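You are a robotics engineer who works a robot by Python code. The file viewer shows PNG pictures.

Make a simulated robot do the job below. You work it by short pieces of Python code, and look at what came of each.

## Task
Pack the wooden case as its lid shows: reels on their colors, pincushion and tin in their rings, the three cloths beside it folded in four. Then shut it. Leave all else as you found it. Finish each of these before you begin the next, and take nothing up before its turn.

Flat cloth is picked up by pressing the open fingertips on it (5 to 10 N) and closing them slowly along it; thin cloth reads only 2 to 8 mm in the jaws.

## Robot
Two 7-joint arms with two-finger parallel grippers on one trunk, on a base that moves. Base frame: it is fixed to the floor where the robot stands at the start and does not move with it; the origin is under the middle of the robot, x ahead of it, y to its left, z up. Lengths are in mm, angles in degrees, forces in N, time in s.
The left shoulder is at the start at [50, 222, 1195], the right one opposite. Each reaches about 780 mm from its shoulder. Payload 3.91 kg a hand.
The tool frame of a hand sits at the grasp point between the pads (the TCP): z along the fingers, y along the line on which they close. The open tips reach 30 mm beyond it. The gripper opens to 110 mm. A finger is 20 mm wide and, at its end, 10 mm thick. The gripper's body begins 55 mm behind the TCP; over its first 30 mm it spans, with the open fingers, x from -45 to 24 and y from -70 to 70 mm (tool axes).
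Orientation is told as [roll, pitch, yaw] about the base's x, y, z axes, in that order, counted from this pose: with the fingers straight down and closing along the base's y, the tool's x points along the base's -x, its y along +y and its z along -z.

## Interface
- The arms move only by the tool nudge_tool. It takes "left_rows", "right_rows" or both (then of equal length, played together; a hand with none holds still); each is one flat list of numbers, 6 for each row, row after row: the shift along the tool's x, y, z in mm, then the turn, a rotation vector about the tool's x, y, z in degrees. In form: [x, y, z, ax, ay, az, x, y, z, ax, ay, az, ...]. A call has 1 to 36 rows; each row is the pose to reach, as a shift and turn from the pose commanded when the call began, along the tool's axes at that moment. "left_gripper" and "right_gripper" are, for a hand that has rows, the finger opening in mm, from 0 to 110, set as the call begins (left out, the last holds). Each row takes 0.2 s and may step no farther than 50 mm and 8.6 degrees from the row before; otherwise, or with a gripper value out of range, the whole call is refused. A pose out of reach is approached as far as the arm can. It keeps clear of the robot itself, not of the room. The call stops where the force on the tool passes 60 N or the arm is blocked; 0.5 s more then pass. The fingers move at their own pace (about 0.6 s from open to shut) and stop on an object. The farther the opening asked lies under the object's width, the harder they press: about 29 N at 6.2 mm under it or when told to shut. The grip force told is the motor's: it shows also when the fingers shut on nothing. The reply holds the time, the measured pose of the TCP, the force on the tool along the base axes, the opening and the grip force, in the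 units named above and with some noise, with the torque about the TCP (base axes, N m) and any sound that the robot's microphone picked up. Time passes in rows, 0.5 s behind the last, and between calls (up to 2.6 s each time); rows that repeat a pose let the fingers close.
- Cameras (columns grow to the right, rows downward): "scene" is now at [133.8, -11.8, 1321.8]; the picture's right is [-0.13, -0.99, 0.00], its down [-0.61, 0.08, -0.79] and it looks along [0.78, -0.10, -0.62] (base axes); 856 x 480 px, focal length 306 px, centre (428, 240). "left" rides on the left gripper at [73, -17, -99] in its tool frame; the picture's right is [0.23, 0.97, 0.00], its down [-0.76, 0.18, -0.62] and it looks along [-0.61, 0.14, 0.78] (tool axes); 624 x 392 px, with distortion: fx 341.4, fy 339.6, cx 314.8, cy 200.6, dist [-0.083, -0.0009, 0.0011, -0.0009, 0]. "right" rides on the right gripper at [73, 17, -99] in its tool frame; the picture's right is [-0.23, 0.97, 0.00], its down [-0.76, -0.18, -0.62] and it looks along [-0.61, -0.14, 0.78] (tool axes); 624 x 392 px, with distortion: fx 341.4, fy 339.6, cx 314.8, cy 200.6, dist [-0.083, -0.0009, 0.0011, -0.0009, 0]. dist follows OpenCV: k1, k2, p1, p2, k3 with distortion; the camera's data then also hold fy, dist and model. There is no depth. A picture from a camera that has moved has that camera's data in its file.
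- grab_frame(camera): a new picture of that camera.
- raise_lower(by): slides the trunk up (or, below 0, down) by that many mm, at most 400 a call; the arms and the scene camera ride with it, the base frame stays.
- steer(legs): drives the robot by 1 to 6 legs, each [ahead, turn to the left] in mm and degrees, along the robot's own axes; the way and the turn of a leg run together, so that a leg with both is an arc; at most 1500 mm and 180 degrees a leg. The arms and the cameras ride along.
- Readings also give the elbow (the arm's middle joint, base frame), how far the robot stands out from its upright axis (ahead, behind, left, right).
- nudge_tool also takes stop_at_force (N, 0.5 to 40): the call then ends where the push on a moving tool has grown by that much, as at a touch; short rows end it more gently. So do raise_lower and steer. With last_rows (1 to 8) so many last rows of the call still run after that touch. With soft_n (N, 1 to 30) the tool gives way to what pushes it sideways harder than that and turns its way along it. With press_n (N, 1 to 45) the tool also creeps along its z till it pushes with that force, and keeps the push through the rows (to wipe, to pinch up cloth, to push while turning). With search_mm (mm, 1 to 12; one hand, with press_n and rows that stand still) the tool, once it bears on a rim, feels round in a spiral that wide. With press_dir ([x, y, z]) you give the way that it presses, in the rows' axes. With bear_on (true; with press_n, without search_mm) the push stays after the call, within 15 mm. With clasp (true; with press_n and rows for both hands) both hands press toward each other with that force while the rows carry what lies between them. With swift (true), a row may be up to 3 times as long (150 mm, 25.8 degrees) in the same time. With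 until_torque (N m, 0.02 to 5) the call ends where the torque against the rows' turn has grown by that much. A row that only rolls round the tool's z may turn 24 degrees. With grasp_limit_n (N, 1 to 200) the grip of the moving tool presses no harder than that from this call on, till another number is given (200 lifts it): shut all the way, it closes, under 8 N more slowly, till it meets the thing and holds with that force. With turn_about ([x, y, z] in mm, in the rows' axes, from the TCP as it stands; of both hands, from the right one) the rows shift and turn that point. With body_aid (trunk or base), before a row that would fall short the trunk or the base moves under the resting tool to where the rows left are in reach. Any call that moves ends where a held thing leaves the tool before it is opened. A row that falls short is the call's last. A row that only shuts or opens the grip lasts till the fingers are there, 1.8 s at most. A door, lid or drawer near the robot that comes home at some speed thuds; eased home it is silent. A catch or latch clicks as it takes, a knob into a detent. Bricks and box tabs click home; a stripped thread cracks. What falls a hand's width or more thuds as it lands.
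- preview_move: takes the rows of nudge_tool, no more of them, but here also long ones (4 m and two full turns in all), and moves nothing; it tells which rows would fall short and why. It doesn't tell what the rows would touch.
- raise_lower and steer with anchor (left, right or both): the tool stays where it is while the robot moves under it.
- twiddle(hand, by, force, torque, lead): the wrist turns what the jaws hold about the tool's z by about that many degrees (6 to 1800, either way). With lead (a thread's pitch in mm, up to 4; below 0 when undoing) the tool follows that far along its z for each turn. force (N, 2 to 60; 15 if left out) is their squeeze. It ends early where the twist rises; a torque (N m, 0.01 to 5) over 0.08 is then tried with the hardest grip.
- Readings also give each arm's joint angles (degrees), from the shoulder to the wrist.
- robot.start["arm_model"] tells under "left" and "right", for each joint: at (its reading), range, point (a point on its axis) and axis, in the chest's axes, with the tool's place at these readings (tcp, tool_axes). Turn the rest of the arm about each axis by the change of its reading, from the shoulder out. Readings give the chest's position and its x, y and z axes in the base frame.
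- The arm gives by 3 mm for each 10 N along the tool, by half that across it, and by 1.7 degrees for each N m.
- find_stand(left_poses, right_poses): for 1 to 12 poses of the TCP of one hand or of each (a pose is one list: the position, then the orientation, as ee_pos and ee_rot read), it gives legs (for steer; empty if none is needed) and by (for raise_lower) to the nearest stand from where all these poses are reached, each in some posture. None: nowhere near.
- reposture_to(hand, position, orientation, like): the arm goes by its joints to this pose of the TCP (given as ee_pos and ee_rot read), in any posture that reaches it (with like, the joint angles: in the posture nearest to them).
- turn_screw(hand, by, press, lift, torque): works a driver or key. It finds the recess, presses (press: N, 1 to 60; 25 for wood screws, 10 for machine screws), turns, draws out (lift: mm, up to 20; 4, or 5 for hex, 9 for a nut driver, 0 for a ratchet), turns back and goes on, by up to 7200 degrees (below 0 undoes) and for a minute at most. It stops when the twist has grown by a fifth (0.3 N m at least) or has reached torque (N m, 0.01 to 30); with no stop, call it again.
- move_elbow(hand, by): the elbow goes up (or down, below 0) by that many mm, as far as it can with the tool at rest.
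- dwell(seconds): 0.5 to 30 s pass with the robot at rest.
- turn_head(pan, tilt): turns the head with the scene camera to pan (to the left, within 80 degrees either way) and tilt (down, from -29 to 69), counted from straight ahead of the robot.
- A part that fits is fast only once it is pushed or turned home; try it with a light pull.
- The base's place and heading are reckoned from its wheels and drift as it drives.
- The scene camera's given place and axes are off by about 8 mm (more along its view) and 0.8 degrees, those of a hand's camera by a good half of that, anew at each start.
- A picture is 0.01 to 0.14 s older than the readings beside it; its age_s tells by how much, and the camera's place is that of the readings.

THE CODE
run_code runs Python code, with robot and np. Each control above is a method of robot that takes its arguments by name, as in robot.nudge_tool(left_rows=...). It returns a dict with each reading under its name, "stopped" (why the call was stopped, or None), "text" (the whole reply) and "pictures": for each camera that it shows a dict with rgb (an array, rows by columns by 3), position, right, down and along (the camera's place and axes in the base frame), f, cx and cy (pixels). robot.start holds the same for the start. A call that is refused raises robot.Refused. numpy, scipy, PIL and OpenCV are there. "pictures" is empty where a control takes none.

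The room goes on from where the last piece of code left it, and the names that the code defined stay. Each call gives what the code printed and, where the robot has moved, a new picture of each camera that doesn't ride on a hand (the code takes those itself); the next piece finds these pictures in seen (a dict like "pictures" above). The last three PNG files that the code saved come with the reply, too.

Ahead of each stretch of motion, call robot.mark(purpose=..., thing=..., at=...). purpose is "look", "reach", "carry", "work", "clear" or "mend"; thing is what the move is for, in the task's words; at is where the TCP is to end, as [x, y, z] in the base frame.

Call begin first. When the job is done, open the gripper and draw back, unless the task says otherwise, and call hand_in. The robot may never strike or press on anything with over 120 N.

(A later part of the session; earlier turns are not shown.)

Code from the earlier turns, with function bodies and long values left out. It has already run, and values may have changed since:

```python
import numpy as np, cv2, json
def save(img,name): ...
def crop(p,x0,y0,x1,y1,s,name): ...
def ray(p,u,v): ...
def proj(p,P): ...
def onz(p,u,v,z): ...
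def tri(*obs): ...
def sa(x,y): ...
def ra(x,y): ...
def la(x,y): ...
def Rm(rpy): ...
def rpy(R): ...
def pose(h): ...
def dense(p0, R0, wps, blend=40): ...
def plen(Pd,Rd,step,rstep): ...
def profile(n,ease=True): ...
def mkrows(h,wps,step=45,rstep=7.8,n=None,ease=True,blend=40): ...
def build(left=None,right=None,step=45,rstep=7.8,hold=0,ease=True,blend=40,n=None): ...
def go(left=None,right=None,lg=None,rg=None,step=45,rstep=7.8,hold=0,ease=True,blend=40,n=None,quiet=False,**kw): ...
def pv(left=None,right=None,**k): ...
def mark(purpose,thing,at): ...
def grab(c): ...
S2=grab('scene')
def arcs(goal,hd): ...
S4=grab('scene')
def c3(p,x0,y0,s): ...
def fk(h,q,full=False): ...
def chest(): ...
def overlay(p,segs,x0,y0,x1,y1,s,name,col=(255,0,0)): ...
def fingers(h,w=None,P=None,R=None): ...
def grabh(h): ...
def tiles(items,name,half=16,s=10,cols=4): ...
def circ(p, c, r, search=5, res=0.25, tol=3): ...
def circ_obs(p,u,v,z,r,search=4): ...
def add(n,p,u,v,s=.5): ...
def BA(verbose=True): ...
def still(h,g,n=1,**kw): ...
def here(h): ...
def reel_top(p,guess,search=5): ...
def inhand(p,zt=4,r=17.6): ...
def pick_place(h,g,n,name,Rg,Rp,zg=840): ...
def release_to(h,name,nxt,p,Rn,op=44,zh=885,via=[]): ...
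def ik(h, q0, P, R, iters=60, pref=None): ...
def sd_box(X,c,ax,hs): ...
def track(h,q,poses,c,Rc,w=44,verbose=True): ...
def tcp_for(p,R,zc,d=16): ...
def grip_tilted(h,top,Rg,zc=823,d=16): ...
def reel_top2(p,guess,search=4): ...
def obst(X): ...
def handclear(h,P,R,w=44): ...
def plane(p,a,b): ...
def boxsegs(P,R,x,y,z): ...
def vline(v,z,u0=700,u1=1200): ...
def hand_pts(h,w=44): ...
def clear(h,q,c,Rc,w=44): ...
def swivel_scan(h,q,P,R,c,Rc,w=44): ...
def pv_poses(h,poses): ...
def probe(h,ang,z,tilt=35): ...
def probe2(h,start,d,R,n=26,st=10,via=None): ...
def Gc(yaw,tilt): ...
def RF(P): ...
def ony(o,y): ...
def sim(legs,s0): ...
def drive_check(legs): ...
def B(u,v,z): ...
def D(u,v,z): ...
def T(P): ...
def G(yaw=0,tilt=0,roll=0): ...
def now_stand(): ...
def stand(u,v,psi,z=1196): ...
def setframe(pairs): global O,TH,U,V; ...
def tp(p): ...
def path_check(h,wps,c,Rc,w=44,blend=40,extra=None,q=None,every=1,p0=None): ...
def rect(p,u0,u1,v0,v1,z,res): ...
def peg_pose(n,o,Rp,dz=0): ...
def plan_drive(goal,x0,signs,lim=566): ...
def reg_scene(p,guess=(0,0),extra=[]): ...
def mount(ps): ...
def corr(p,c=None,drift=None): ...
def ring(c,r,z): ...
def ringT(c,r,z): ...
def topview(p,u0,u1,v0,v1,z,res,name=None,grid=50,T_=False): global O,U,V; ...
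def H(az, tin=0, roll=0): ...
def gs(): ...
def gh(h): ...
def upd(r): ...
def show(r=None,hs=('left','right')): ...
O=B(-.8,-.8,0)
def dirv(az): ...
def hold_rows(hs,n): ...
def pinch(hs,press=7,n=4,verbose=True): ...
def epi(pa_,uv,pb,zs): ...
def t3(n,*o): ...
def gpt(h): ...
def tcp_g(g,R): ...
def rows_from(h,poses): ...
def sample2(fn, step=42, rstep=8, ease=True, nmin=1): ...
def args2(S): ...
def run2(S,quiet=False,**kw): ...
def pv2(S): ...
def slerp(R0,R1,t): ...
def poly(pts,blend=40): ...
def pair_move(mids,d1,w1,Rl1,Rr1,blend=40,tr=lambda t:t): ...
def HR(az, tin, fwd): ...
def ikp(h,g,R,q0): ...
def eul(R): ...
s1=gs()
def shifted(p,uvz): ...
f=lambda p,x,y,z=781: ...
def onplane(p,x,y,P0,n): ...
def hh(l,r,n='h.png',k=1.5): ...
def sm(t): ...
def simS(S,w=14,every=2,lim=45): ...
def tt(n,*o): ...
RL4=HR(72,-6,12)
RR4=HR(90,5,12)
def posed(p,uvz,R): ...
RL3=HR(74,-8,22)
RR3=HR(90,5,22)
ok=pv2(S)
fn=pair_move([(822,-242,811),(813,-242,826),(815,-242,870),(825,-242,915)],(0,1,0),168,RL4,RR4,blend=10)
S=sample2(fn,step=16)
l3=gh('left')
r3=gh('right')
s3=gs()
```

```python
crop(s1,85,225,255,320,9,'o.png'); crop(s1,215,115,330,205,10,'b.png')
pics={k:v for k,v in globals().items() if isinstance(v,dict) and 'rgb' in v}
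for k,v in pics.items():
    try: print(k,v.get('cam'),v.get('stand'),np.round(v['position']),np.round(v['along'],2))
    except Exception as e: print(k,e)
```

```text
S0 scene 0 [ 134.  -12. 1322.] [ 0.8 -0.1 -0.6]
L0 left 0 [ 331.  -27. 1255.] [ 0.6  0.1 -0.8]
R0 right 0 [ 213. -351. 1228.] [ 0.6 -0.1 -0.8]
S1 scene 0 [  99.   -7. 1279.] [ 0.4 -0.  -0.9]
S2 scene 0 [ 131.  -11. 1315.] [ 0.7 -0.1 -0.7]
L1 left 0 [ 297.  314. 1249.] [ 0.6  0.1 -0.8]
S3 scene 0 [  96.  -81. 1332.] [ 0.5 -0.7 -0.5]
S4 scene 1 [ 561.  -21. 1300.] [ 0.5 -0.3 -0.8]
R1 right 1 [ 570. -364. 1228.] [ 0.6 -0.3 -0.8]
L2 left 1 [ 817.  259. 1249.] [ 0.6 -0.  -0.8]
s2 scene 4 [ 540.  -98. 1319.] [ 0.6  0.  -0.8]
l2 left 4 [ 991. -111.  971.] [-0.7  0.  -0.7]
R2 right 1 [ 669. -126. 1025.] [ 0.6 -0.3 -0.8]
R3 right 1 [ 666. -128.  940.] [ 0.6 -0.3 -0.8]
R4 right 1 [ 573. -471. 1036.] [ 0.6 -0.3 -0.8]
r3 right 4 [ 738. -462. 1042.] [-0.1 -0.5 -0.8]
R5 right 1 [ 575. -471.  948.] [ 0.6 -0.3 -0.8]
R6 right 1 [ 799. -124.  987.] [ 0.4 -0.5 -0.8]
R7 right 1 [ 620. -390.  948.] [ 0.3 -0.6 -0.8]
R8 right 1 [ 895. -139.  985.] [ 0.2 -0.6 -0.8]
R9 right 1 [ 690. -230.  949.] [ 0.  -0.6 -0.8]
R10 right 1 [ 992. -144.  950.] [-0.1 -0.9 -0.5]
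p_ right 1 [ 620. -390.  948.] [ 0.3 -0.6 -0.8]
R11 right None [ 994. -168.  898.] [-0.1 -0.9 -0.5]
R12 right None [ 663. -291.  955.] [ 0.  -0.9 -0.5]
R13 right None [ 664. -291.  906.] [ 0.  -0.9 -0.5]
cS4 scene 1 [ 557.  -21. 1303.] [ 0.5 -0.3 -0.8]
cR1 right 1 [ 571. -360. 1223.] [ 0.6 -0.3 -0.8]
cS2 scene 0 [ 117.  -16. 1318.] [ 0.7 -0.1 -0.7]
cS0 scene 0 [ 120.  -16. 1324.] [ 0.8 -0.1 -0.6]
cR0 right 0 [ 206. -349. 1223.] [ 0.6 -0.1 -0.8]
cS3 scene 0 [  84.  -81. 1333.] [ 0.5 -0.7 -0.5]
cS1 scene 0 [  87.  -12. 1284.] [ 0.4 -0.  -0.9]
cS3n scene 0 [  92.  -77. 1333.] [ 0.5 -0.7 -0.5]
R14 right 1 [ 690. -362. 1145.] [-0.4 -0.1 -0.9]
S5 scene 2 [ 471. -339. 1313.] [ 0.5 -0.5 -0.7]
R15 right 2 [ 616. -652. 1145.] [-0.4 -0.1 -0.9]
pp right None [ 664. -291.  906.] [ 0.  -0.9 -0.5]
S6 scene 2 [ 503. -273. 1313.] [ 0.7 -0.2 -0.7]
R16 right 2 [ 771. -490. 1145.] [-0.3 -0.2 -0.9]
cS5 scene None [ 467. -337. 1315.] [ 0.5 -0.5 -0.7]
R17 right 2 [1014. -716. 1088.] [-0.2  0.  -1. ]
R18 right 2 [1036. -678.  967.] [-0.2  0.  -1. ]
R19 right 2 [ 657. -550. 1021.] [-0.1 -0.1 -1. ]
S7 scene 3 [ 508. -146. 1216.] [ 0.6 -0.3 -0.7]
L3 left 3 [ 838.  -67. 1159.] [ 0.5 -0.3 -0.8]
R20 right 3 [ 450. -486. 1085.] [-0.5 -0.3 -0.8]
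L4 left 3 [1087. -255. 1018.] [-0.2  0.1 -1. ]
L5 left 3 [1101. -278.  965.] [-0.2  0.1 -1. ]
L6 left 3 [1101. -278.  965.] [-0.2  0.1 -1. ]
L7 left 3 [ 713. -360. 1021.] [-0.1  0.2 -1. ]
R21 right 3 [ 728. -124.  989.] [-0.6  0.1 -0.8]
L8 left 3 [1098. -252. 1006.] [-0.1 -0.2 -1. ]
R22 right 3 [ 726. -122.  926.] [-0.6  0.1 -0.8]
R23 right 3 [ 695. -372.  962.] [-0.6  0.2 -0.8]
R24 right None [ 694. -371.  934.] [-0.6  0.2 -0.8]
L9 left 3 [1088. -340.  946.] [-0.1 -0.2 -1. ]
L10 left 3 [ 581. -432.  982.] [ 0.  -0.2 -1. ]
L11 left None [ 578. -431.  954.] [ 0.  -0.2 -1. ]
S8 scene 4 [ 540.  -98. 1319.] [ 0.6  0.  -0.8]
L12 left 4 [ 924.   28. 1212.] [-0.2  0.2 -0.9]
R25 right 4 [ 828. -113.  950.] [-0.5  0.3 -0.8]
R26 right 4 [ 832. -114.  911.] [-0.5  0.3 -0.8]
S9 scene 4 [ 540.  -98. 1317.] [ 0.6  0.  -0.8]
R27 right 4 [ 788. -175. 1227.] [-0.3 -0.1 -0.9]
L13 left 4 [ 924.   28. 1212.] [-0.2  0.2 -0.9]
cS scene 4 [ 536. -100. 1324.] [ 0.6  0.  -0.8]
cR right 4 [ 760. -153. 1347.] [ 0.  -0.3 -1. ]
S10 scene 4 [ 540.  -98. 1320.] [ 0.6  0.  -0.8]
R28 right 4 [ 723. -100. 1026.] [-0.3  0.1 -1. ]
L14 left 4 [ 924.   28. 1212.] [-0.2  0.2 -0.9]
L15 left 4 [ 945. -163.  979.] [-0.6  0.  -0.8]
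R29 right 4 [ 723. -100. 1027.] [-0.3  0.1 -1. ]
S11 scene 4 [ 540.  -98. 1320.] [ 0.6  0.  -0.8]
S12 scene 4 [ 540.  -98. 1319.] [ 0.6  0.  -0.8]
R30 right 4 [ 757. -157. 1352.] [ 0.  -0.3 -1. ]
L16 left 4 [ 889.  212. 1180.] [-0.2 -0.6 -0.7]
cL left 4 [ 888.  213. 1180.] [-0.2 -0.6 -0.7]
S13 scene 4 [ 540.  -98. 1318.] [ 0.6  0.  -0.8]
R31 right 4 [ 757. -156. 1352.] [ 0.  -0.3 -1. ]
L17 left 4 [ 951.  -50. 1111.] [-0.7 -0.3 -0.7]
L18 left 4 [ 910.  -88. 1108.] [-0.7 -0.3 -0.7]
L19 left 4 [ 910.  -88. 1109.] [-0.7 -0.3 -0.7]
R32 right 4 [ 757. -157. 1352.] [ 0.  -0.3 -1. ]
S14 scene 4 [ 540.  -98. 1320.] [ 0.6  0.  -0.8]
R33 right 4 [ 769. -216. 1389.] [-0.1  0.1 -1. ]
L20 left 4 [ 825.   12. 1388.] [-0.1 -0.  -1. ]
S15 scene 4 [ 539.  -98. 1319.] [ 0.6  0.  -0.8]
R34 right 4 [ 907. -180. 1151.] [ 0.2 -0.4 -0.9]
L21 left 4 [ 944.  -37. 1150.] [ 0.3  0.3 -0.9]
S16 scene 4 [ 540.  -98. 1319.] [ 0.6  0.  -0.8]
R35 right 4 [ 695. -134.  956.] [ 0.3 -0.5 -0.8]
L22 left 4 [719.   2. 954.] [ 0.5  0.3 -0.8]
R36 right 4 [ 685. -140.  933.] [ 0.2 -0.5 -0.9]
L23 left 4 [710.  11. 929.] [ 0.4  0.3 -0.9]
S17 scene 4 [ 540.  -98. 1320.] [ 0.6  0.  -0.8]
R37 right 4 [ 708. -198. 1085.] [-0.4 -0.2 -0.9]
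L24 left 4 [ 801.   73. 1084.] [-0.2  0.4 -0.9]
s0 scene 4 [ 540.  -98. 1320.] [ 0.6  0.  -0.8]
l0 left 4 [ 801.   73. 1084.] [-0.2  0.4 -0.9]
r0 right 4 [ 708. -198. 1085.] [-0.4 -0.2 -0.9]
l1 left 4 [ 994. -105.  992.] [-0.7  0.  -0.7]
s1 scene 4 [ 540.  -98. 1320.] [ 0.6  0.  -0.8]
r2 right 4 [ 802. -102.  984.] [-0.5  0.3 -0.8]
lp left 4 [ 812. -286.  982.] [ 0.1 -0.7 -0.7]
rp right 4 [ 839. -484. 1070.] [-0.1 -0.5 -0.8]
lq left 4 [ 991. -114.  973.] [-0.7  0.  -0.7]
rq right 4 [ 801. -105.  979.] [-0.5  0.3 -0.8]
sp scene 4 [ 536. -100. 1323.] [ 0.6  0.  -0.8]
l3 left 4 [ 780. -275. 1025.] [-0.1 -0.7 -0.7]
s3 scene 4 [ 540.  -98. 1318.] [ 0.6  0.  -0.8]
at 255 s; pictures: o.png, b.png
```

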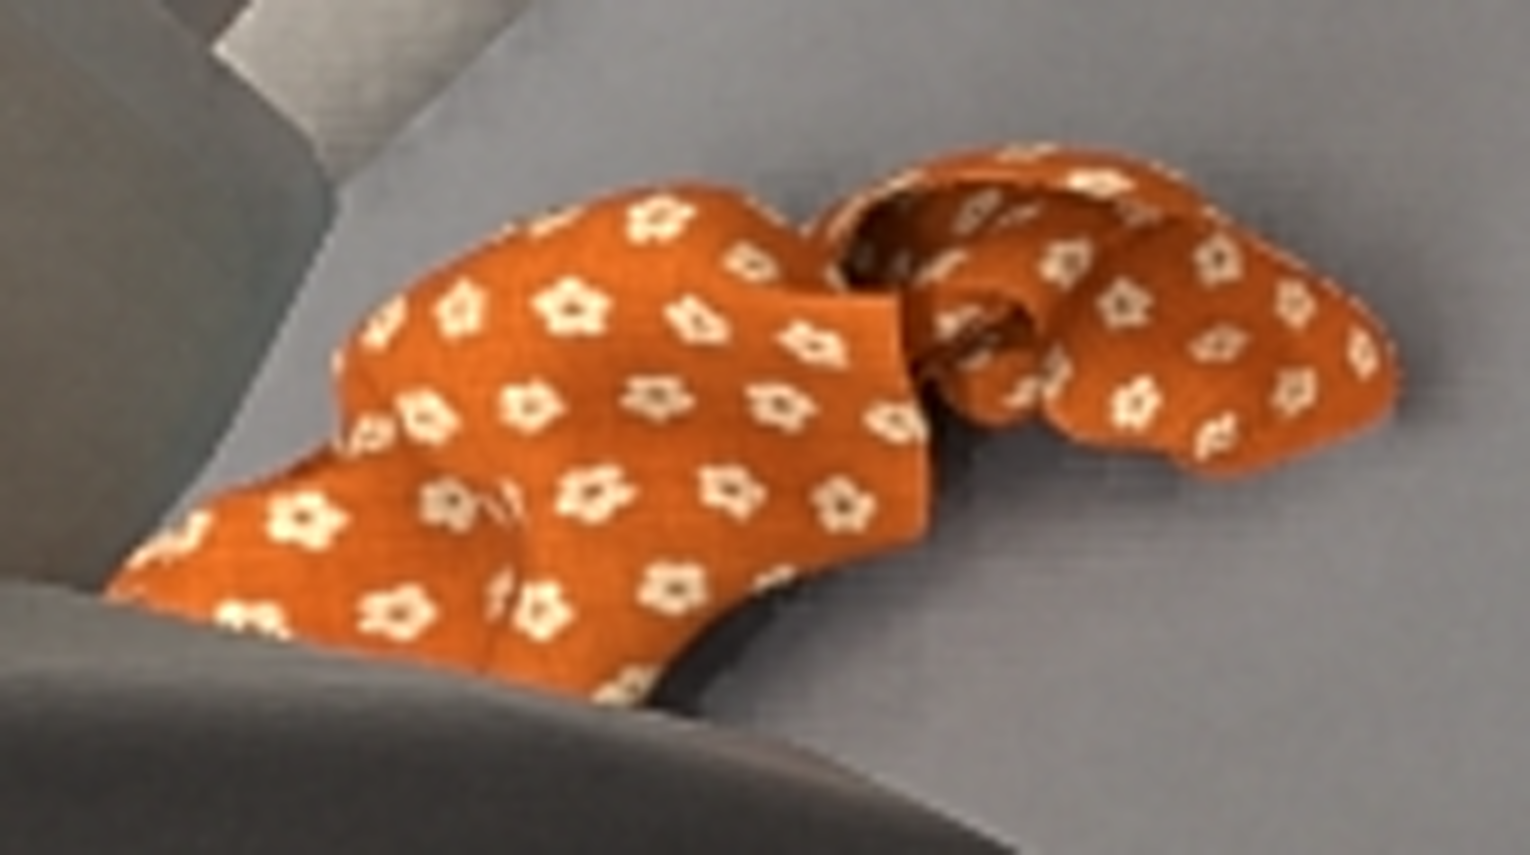

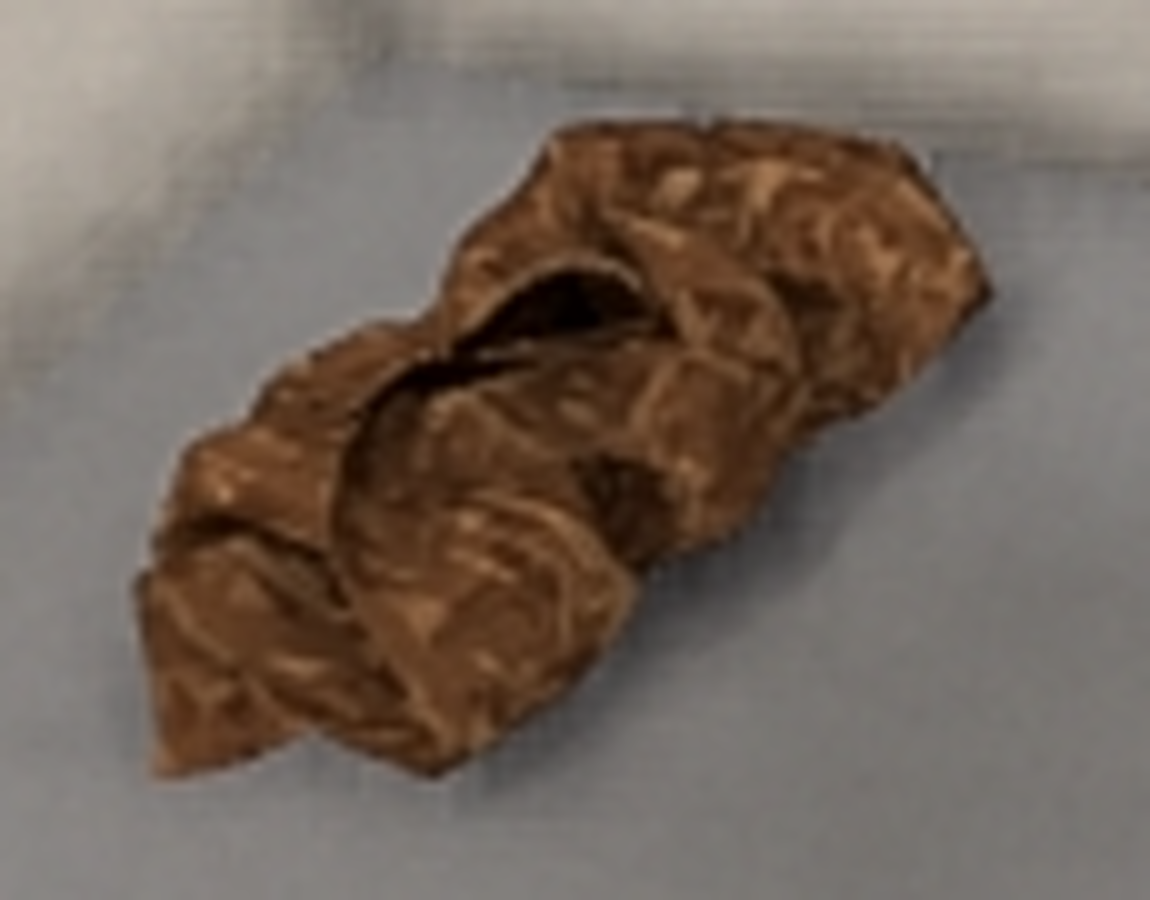

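```python
sp=corr(s1); O_=c3(sp,85,225,9)
for z in(785,800,815,830): print(z,T(onz(*O_(900,297),z)).round(),T(onz(*O_(928,535),z)).round(),T(onz(*O_(735,290),z)).round())
ims=[]
for n in('S0','S2','L1','S4','L2','S7'):
    p=globals()[n]; im=p['rgb']; 
    m=(im[...,0].astype(int)-im[...,2]>120)&(im[...,0]>170)&(im[...,1]<140)&(im[...,0].astype(int)-im[...,1]>85)
    ims.append(cv2.resize(im,(624,350)))
save(np.vstack([np.hstack(ims[:3]),np.hstack(ims[3:])]),'all.png')
```

```text
785 [729. 614. 785.] [679. 565. 785.] [721. 652. 785.]
800 [724. 598. 800.] [675. 550. 800.] [715. 635. 800.]
815 [718. 582. 815.] [671. 536. 815.] [710. 618. 815.]
830 [713. 566. 830.] [667. 521. 830.] [705. 601. 830.]
at 255 s; pictures: all.png
```

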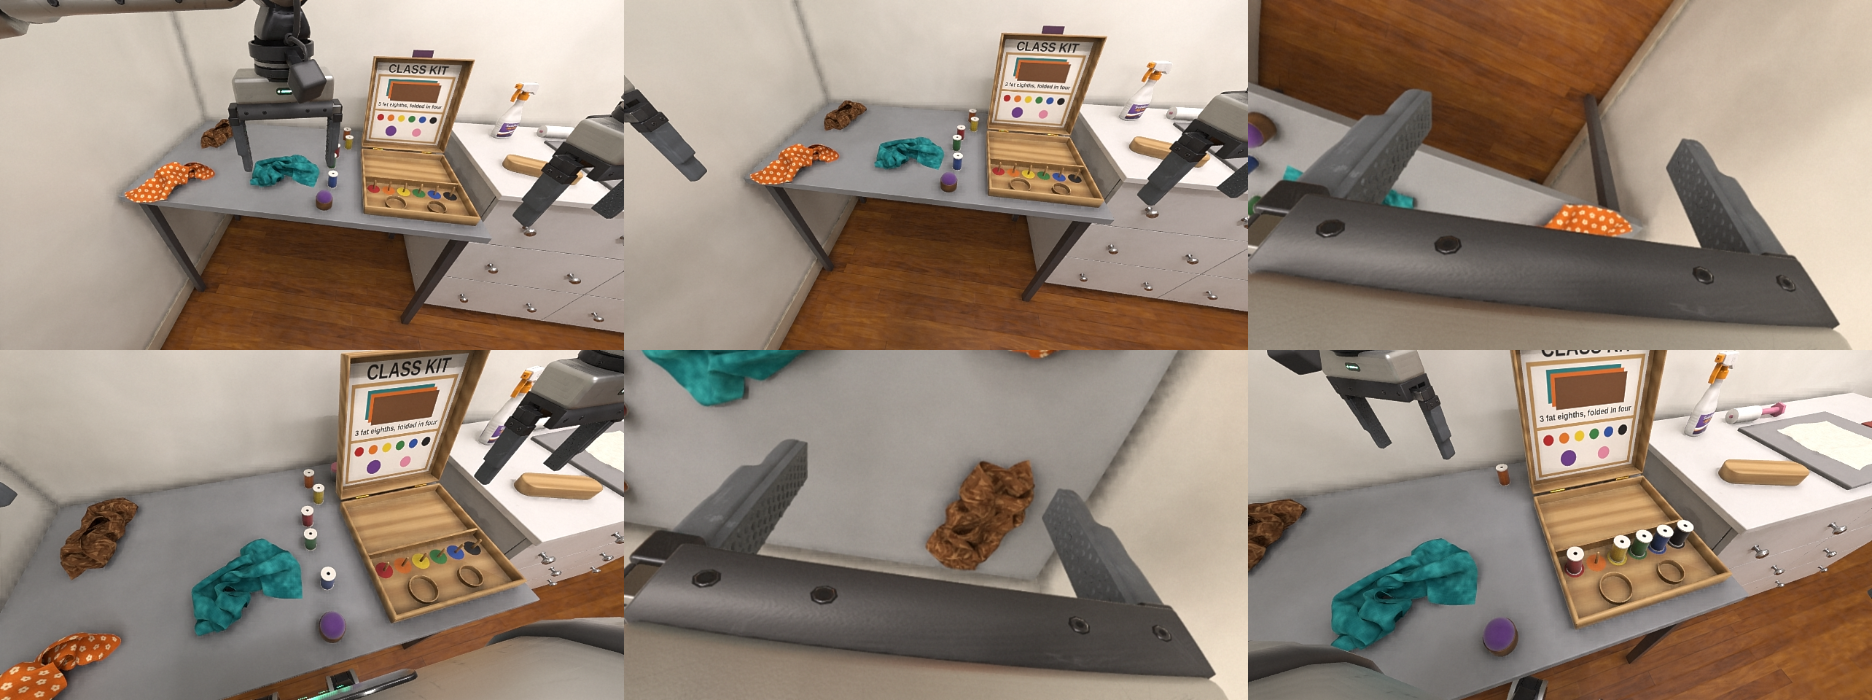

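```python
crop(S2,165,185,305,265,10,'o1.png'); crop(S4,0,375,180,480,8,'o2.png')
```

```text
at 255 s; pictures: o1.png, o2.png
```

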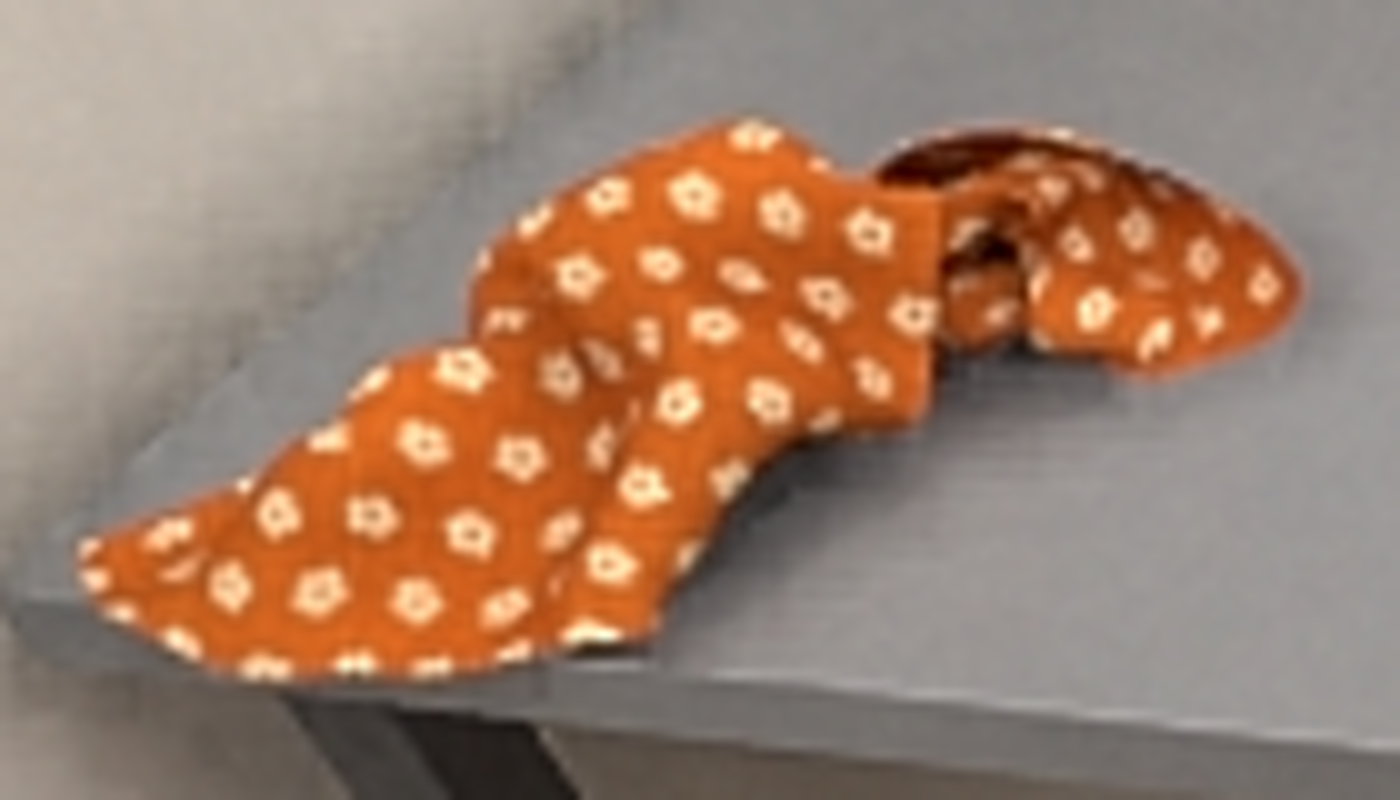

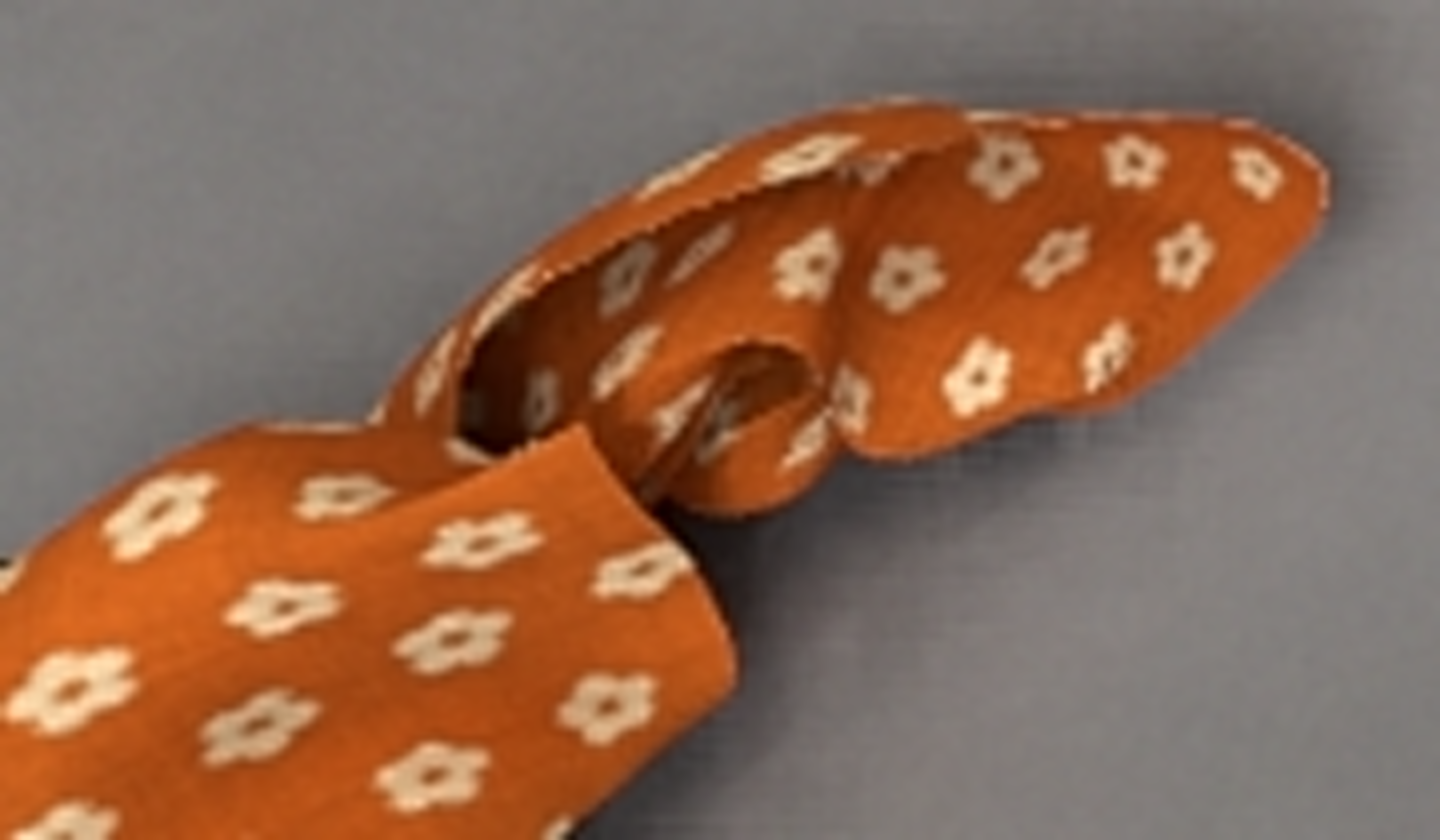

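```python
A_=c3(corr(S2),165,185,10); B_=c3(corr(S4),0,375,8)
K=tt('corner',A_(942,195),B_(582,427),O_(900,297))
tt('corner 2 views',A_(942,195),O_(900,297))
f1=tt('flower1',A_(870,230),B_(485,540),O_(812,342))
f2=tt('flower edge',A_(915,313),B_(645,568),O_(895,420))
f3=tt('flower2',A_(782,212),B_(287,607),O_(698,320))
f4=tt('flower3',A_(825,296),B_(455,638),O_(782,404))
tt('bend',A_(925,415),B_(735,680),O_(928,535))
tt('flower under',A_(820,163),B_(343,497),O_(750,263))
tt('flower top',A_(757,135),B_(160,513),O_(660,216))
tt('tip flower',A_(1265,286),B_(1256,172),O_(1362,353))
tt('roll',A_(1000,315),B_(808,443),O_(1022,393))
```

```text
corner [701.7 543.9 848.7] [1.0, 3.7, 3.9]
corner 2 views [707.  548.6 844.7] [1.2, 1.2]
flower1 [689.6 557.4 844.5] [0.2, 3.7, 3.9]
flower edge [686.3 552.8 820.7] [0.4, 3.6, 3.9]
flower2 [685.5 576.2 851.2] [0.1, 3.8, 3.9]
flower3 [681.3 571.6 827.7] [0.1, 3.6, 3.6]
bend [671.6 550.7 798.2] [0.4, 3.7, 3.8]
flower under [697.2 568.8 858.1] [1.0, 3.9, 3.7]
flower top [699.4 586.2 864.6] [0.5, 3.5, 3.8]
tip flower [733.3 485.7 801.2] [1.0, 3.8, 4.3]
roll [703.1 543.7 808.3] [0.9, 3.3, 3.8]
at 255 s; pictures: none, as the robot has not moved
```

```python
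Pts=np.array([K,f1,f2,f3,f4]); m_=Pts.mean(0); n_=np.linalg.svd(Pts-m_)[2][2]; n_*=np.sign(n_[2]); print('normal',n_.round(2),(Pts-m_)@n_)
def frame_zy(z,y,xhint):
    z=np.array(z,float); z/=np.linalg.norm(z); y=np.array(y,float); y=y-z*(y@z); y/=np.linalg.norm(y); x=np.cross(y,z)
    if x@np.array(xhint)<0: x,y=-x,-y
    return np.stack([D(*x),D(*y),D(*z)],1)
dg=(f4-K); dg-=n_*(dg@n_); dg/=np.linalg.norm(dg); print('diag',dg.round(2))
e_dn=f2-K; e_dn/=np.linalg.norm(e_dn); print('edge down',e_dn.round(2))
zt=dg*.7+e_dn*.3; zt-=n_*(zt@n_); zt/=np.linalg.norm(zt); print('z',zt.round(2),np.degrees(np.arccos(-zt[2])))
Ro=frame_zy(zt,n_,(0,0,1)); gO=K+dg*20
c,Rc=chest()
for g in(gO-zt*90,gO):
    print(ikp('left',g,Ro,np.array([80,60,-100,120,-80,70,90.])))
pv(left=[(tcp_g([790,200,1010],H(85,15)),H(85,15)),(tcp_g(gO-zt*90,Ro),Ro),(tcp_g(gO,Ro),Ro)])
```

```text
normal [-0.9 -0.4  0.3] [-1.3  2.3  0.4 -0.2 -1.1]
diag [-0.5  0.7 -0.5]
edge down [-0.5  0.3 -0.8]
z [-0.5  0.6 -0.6] 50.10598413096604
(array([  81.9,   72.9, -116.8,   98.4, -109.6,  105.3,  146.7]), np.float64(4.9262140258292845e-05), array([ 635.7,  505.6, 1192.7]), {})
(array([  74.1,   76.5, -121.2,   93.7, -114.7,   92. ,  144.7]), np.float64(6.178934352208702e-05), array([ 614.1,  514.7, 1182.7]), {})
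every row is in reach
at 255 s; pictures: scene
```

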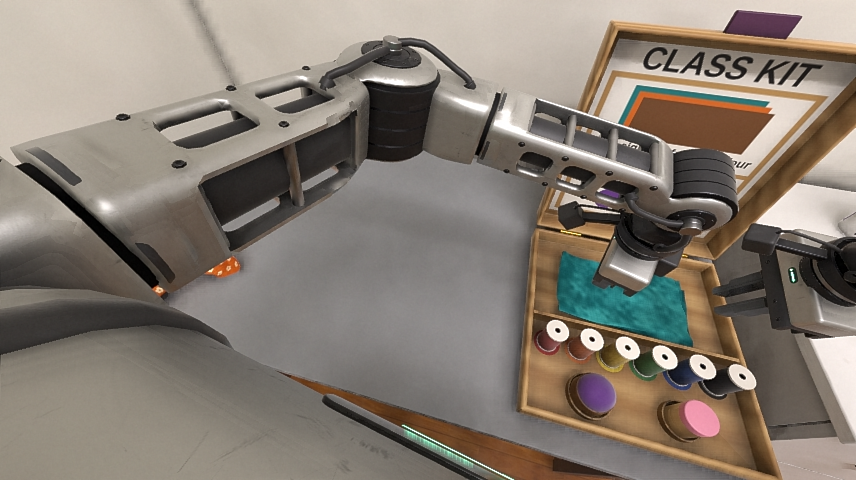

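```python
zt=np.array([-.42,.47,-.78]); zt/=np.linalg.norm(zt)
Ro=frame_zy(zt,n_,(0,1,0)); gO=K+dg*20
RW=H(65,65); PW=B(735,-50,1060)
Lw=[(tcp_g([800,-60,985],HR(75,0,8)),HR(75,0,8)),(tcp_g([770,330,985],slerp(H(90,10),Ro,.5)),slerp(H(90,10),Ro,.5)),(tcp_g(gO-zt*75,Ro),Ro)]
Rw=[(B(790,-290,1010),H(85,20)),(PW,RW)]
r=pv(left=Lw,right=Rw,blend=80)
q=path_check('right',Rw,c,Rc,w=30,blend=80); q=path_check('left',Lw,c,Rc,w=30,blend=80)
if 'every row' in r['text']:
    mark('reach','orange cloth',tcp_g(gO,Ro))
    r=go(left=Lw,right=Rw,lg=30,rg=50,blend=80)
    l3=gh('left'); s3=gs(); crop(l3,0,0,624,392,2,'l.png')
    overlay(corr(l3),[[B(*K)],[B(*f1)],[B(*f4)],[B(*f2)]],130,20,430,240,4,'l2.png',col=(0,0,255))
```

```text
every row is in reach
  end q [  63.   63.  -81.  141. -120.   25.   11.] elbow [ 545. -470. 1148.]
  ik [807. -98. 977.] 0.03 [  83.    3.  -93.   91. -106.   86.  169.]
  ik [802. -76. 989.] 0.04 [  81.    6.  -88.   96. -108.   92.  169.]
  ik [799. -53. 997.] 0.039 [  77.    9.  -82.  100. -110.   99.  169.]
  ik [ 796.  -29. 1003.] 0.036 [  72.   12.  -76.  104. -112.  106.  169.]
  ik [ 794.   -4. 1005.] 0.026 [  67.   14.  -71.  107. -114.  112.  169.]
  ik [ 792.   20. 1004.] 0.056 [  67.   18.  -71.  110. -112.  112.  169.]
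  ik [ 791.   45. 1004.] 0.076 [  68.   22.  -71.  113. -109.  112.  169.]
  ik [ 789.   68. 1004.] 0.088 [  68.   26.  -71.  115. -107.  112.  169.]
  ik [ 788.   93. 1004.] 0.094 [  69.   30.  -72.  117. -105.  112.  169.]
  ik [ 786.  118. 1004.] 0.092 [  69.   35.  -73.  119. -103.  112.  169.]
  ik [ 785.  143. 1004.] 0.083 [  70.   39.  -73.  121. -101.  112.  169.]
  ik [ 783.  168. 1004.] 0.067 [ 71.  44. -74. 122. -99. 112. 169.]
  ik [ 782.  193. 1004.] 0.044 [ 72.  48. -75. 123. -98. 112. 169.]
  end q [  61.   85.  -90.  103. -112.  100.  140.] elbow [ 578.  529. 1194.]
left uvz [733.3 513.2 912.7] F [-0.4 -0.8 -2.1] w 30.4 g 0.1 elb [ 580.  528. 1197.] q [70, 84, -99, 103, -112, 99, 140]
right uvz [ 734.7  -50.3 1059.6] F [ 1.3  1.1 -0.8] w 50.2 g 0.1 elb [ 544. -470. 1147.] q [62, 63, -80, 141, -120, 25, 11]
t 259.2 chest z 1216.9
at 259 s; pictures: scene, l.png, l2.png
```

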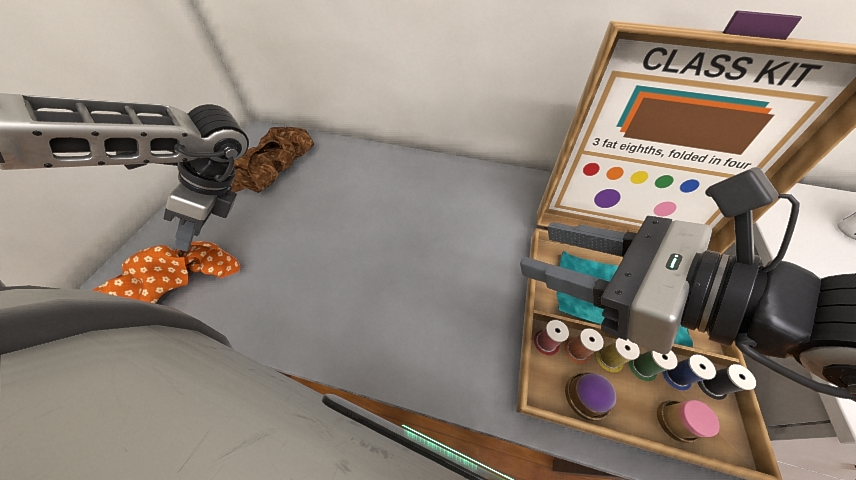

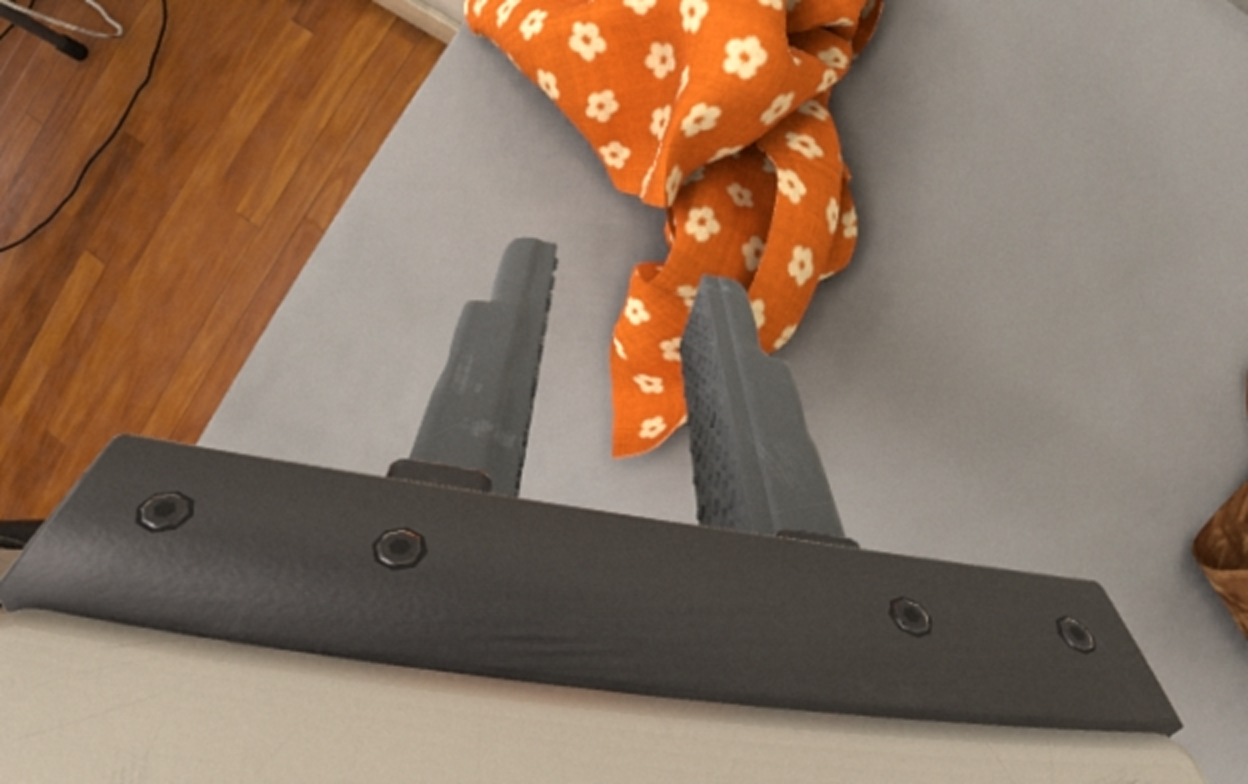

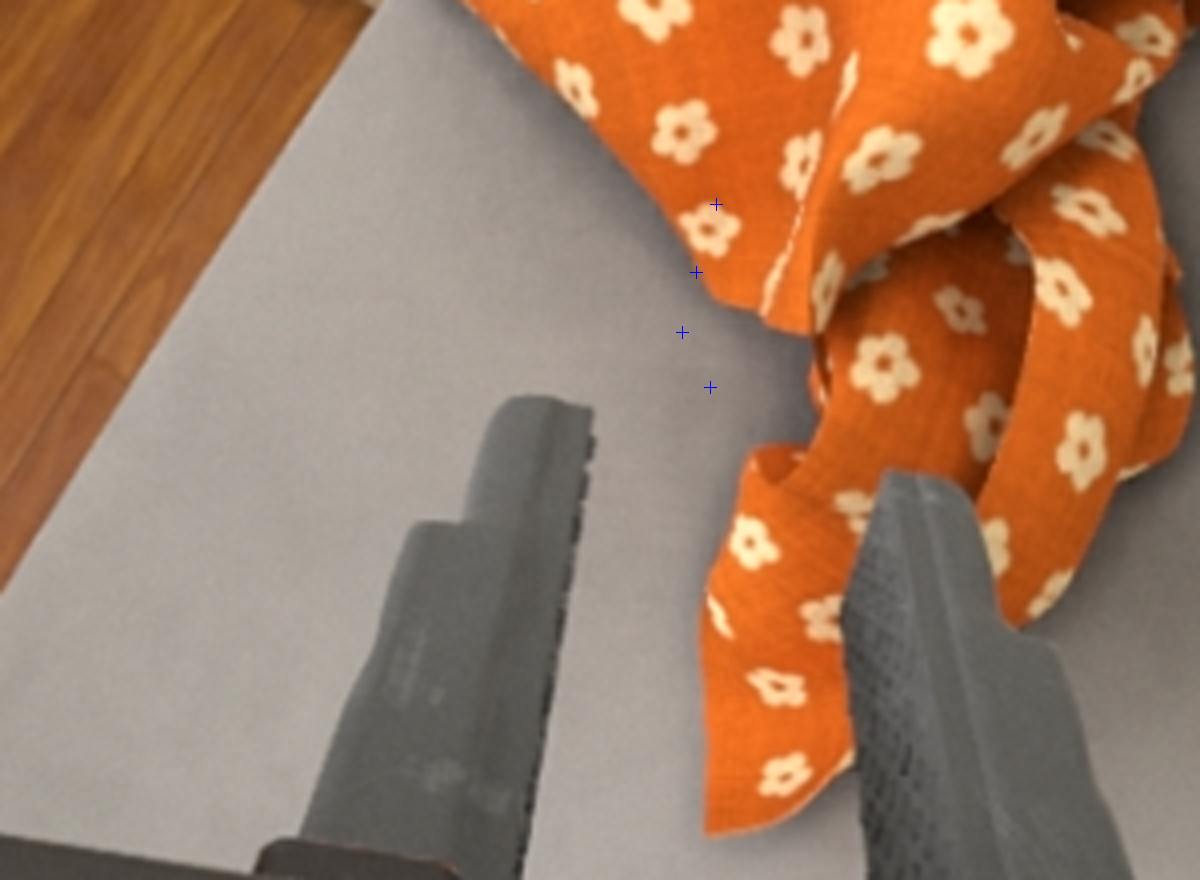

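```python
L=c3(corr(l3),130,20,4)
K=tt('corner',L(812,335),O_(900,297))
f1=tt('flower1',L(826,290),O_(812,342)); tt('flower1 b',L(790,250),O_(812,342))
f2=tt('flower edge',L(775,290),O_(895,420))
tt('bend',L(715,297),O_(928,535))
tt('flower2',L(880,160),O_(698,320)); tt('flower3',L(802,165),O_(782,404)); tt('f by bend',L(710,228),O_(842,505))
tt('tip flower',L(783,775),O_(1362,353))
tt('tip corner',L(707,835),O_(1395,400))
P,R=pose('left')
print('K in tool',(R.T@(B(*K)-P)).round(1))
```

```text
corner [708.8 559.3 837.5] [1.5, 1.5]
flower1 [700.7 570.8 831.5] [4.0, 4.0]
flower1 b [696.8 569.8 835.3] [0.2, 0.2]
flower edge [693.2 568.7 808.8] [1.1, 1.1]
bend [678.6 567.1 783.9] [1.3, 1.3]
flower2 [697.3 591.  836.6] [4.4, 4.4]
flower3 [687.4 586.4 817. ] [1.5, 1.5]
f by bend [675.3 573.6 800.4] [1.3, 1.3]
tip flower [740.6 499.5 789.5] [1.8, 1.8]
tip corner [733.5 483.5 790.3] [0.2, 0.2]
K in tool [-2.8 14.1 90.4]
at 259 s; pictures: none, as the robot has not moved
```

```python
f1=tt('flower1 b',L(790,250),O_(812,342)); f3=tt('flower3',L(802,165),O_(782,404))
for X in(K,f1,f2,f3): print((R.T@(B(*X)-P)).round(1))
gO=K+np.array([-9,12,-11.]); print((R.T@(B(*gO)-P)).round(1))
segs=fingers('left',30,tcp_g(gO,Ro),Ro)
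overlay(corr(l3),segs,230,0,460,200,4,'l2.png',col=(0,0,255))
overlay(corr(s3),segs,140,220,250,300,9,'s2.png',col=(0,0,255))
```

```text
flower1 b [696.8 569.8 835.3] [0.2, 0.2]
flower3 [687.4 586.4 817. ] [1.5, 1.5]
[-2.8 14.1 90.4]
[  6.6   8.1 102.1]
[ -9.   10.7 123.7]
[ 10.8  10.6 128.1]
[  2.   13.4 108.3]
at 259 s; pictures: l2.png, s2.png
```

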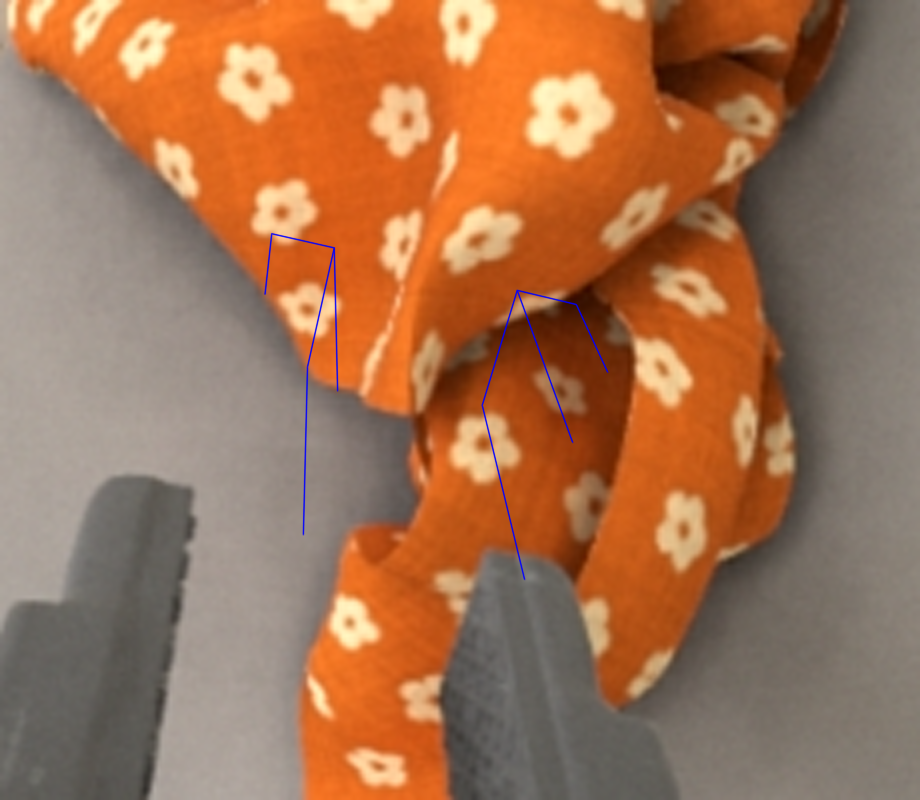

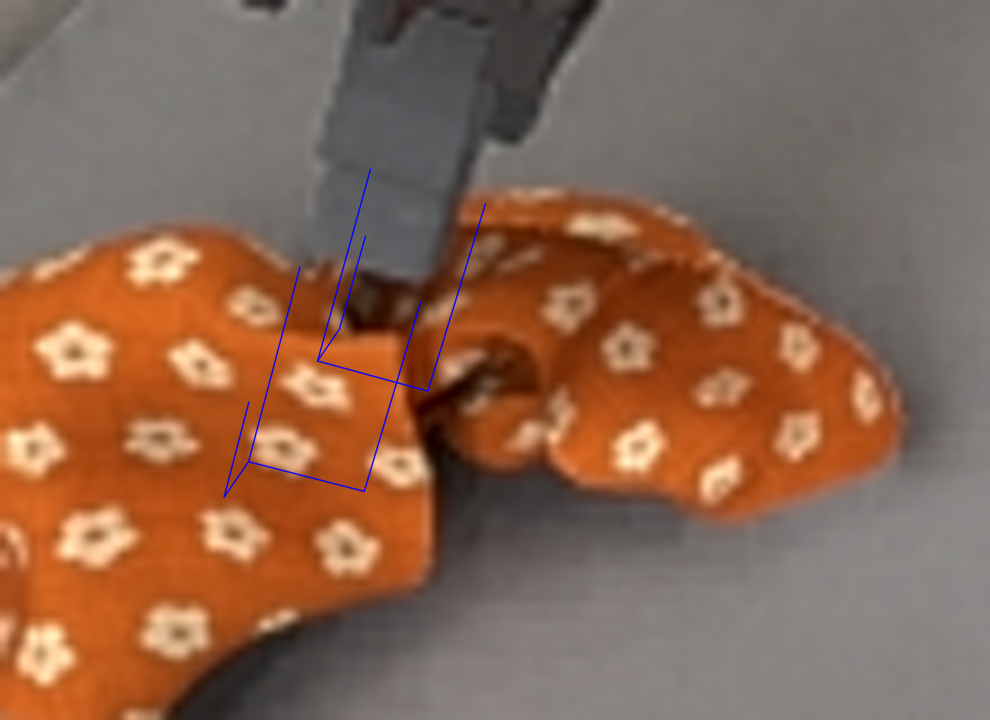

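```python
mark('reach','orange cloth',tcp_g(gO,Ro))
zt_=T(O+Ro[:,2])
r=go(left=[(tcp_g(gO-zt_*38,Ro),Ro),(tcp_g(gO,Ro),Ro)],step=24,blend=20,quiet=True)
l3=gh('left')
r=upd(robot.nudge_tool(left_rows=[0.]*12,left_gripper=0.,grasp_limit_n=15)); show(r,['left'])
l4=gh('left'); hh(l3,l4)
```

```text
left uvz [708.2 561.7 841.9] F [ 0.5 -1.7 -1. ] w 1.9 g 15.1 elb [ 583.  526. 1185.] q [61, 83, -104, 92, -114, 84, 137]
t 262.5 chest z 1216.9
at 263 s; pictures: scene, h.png
```

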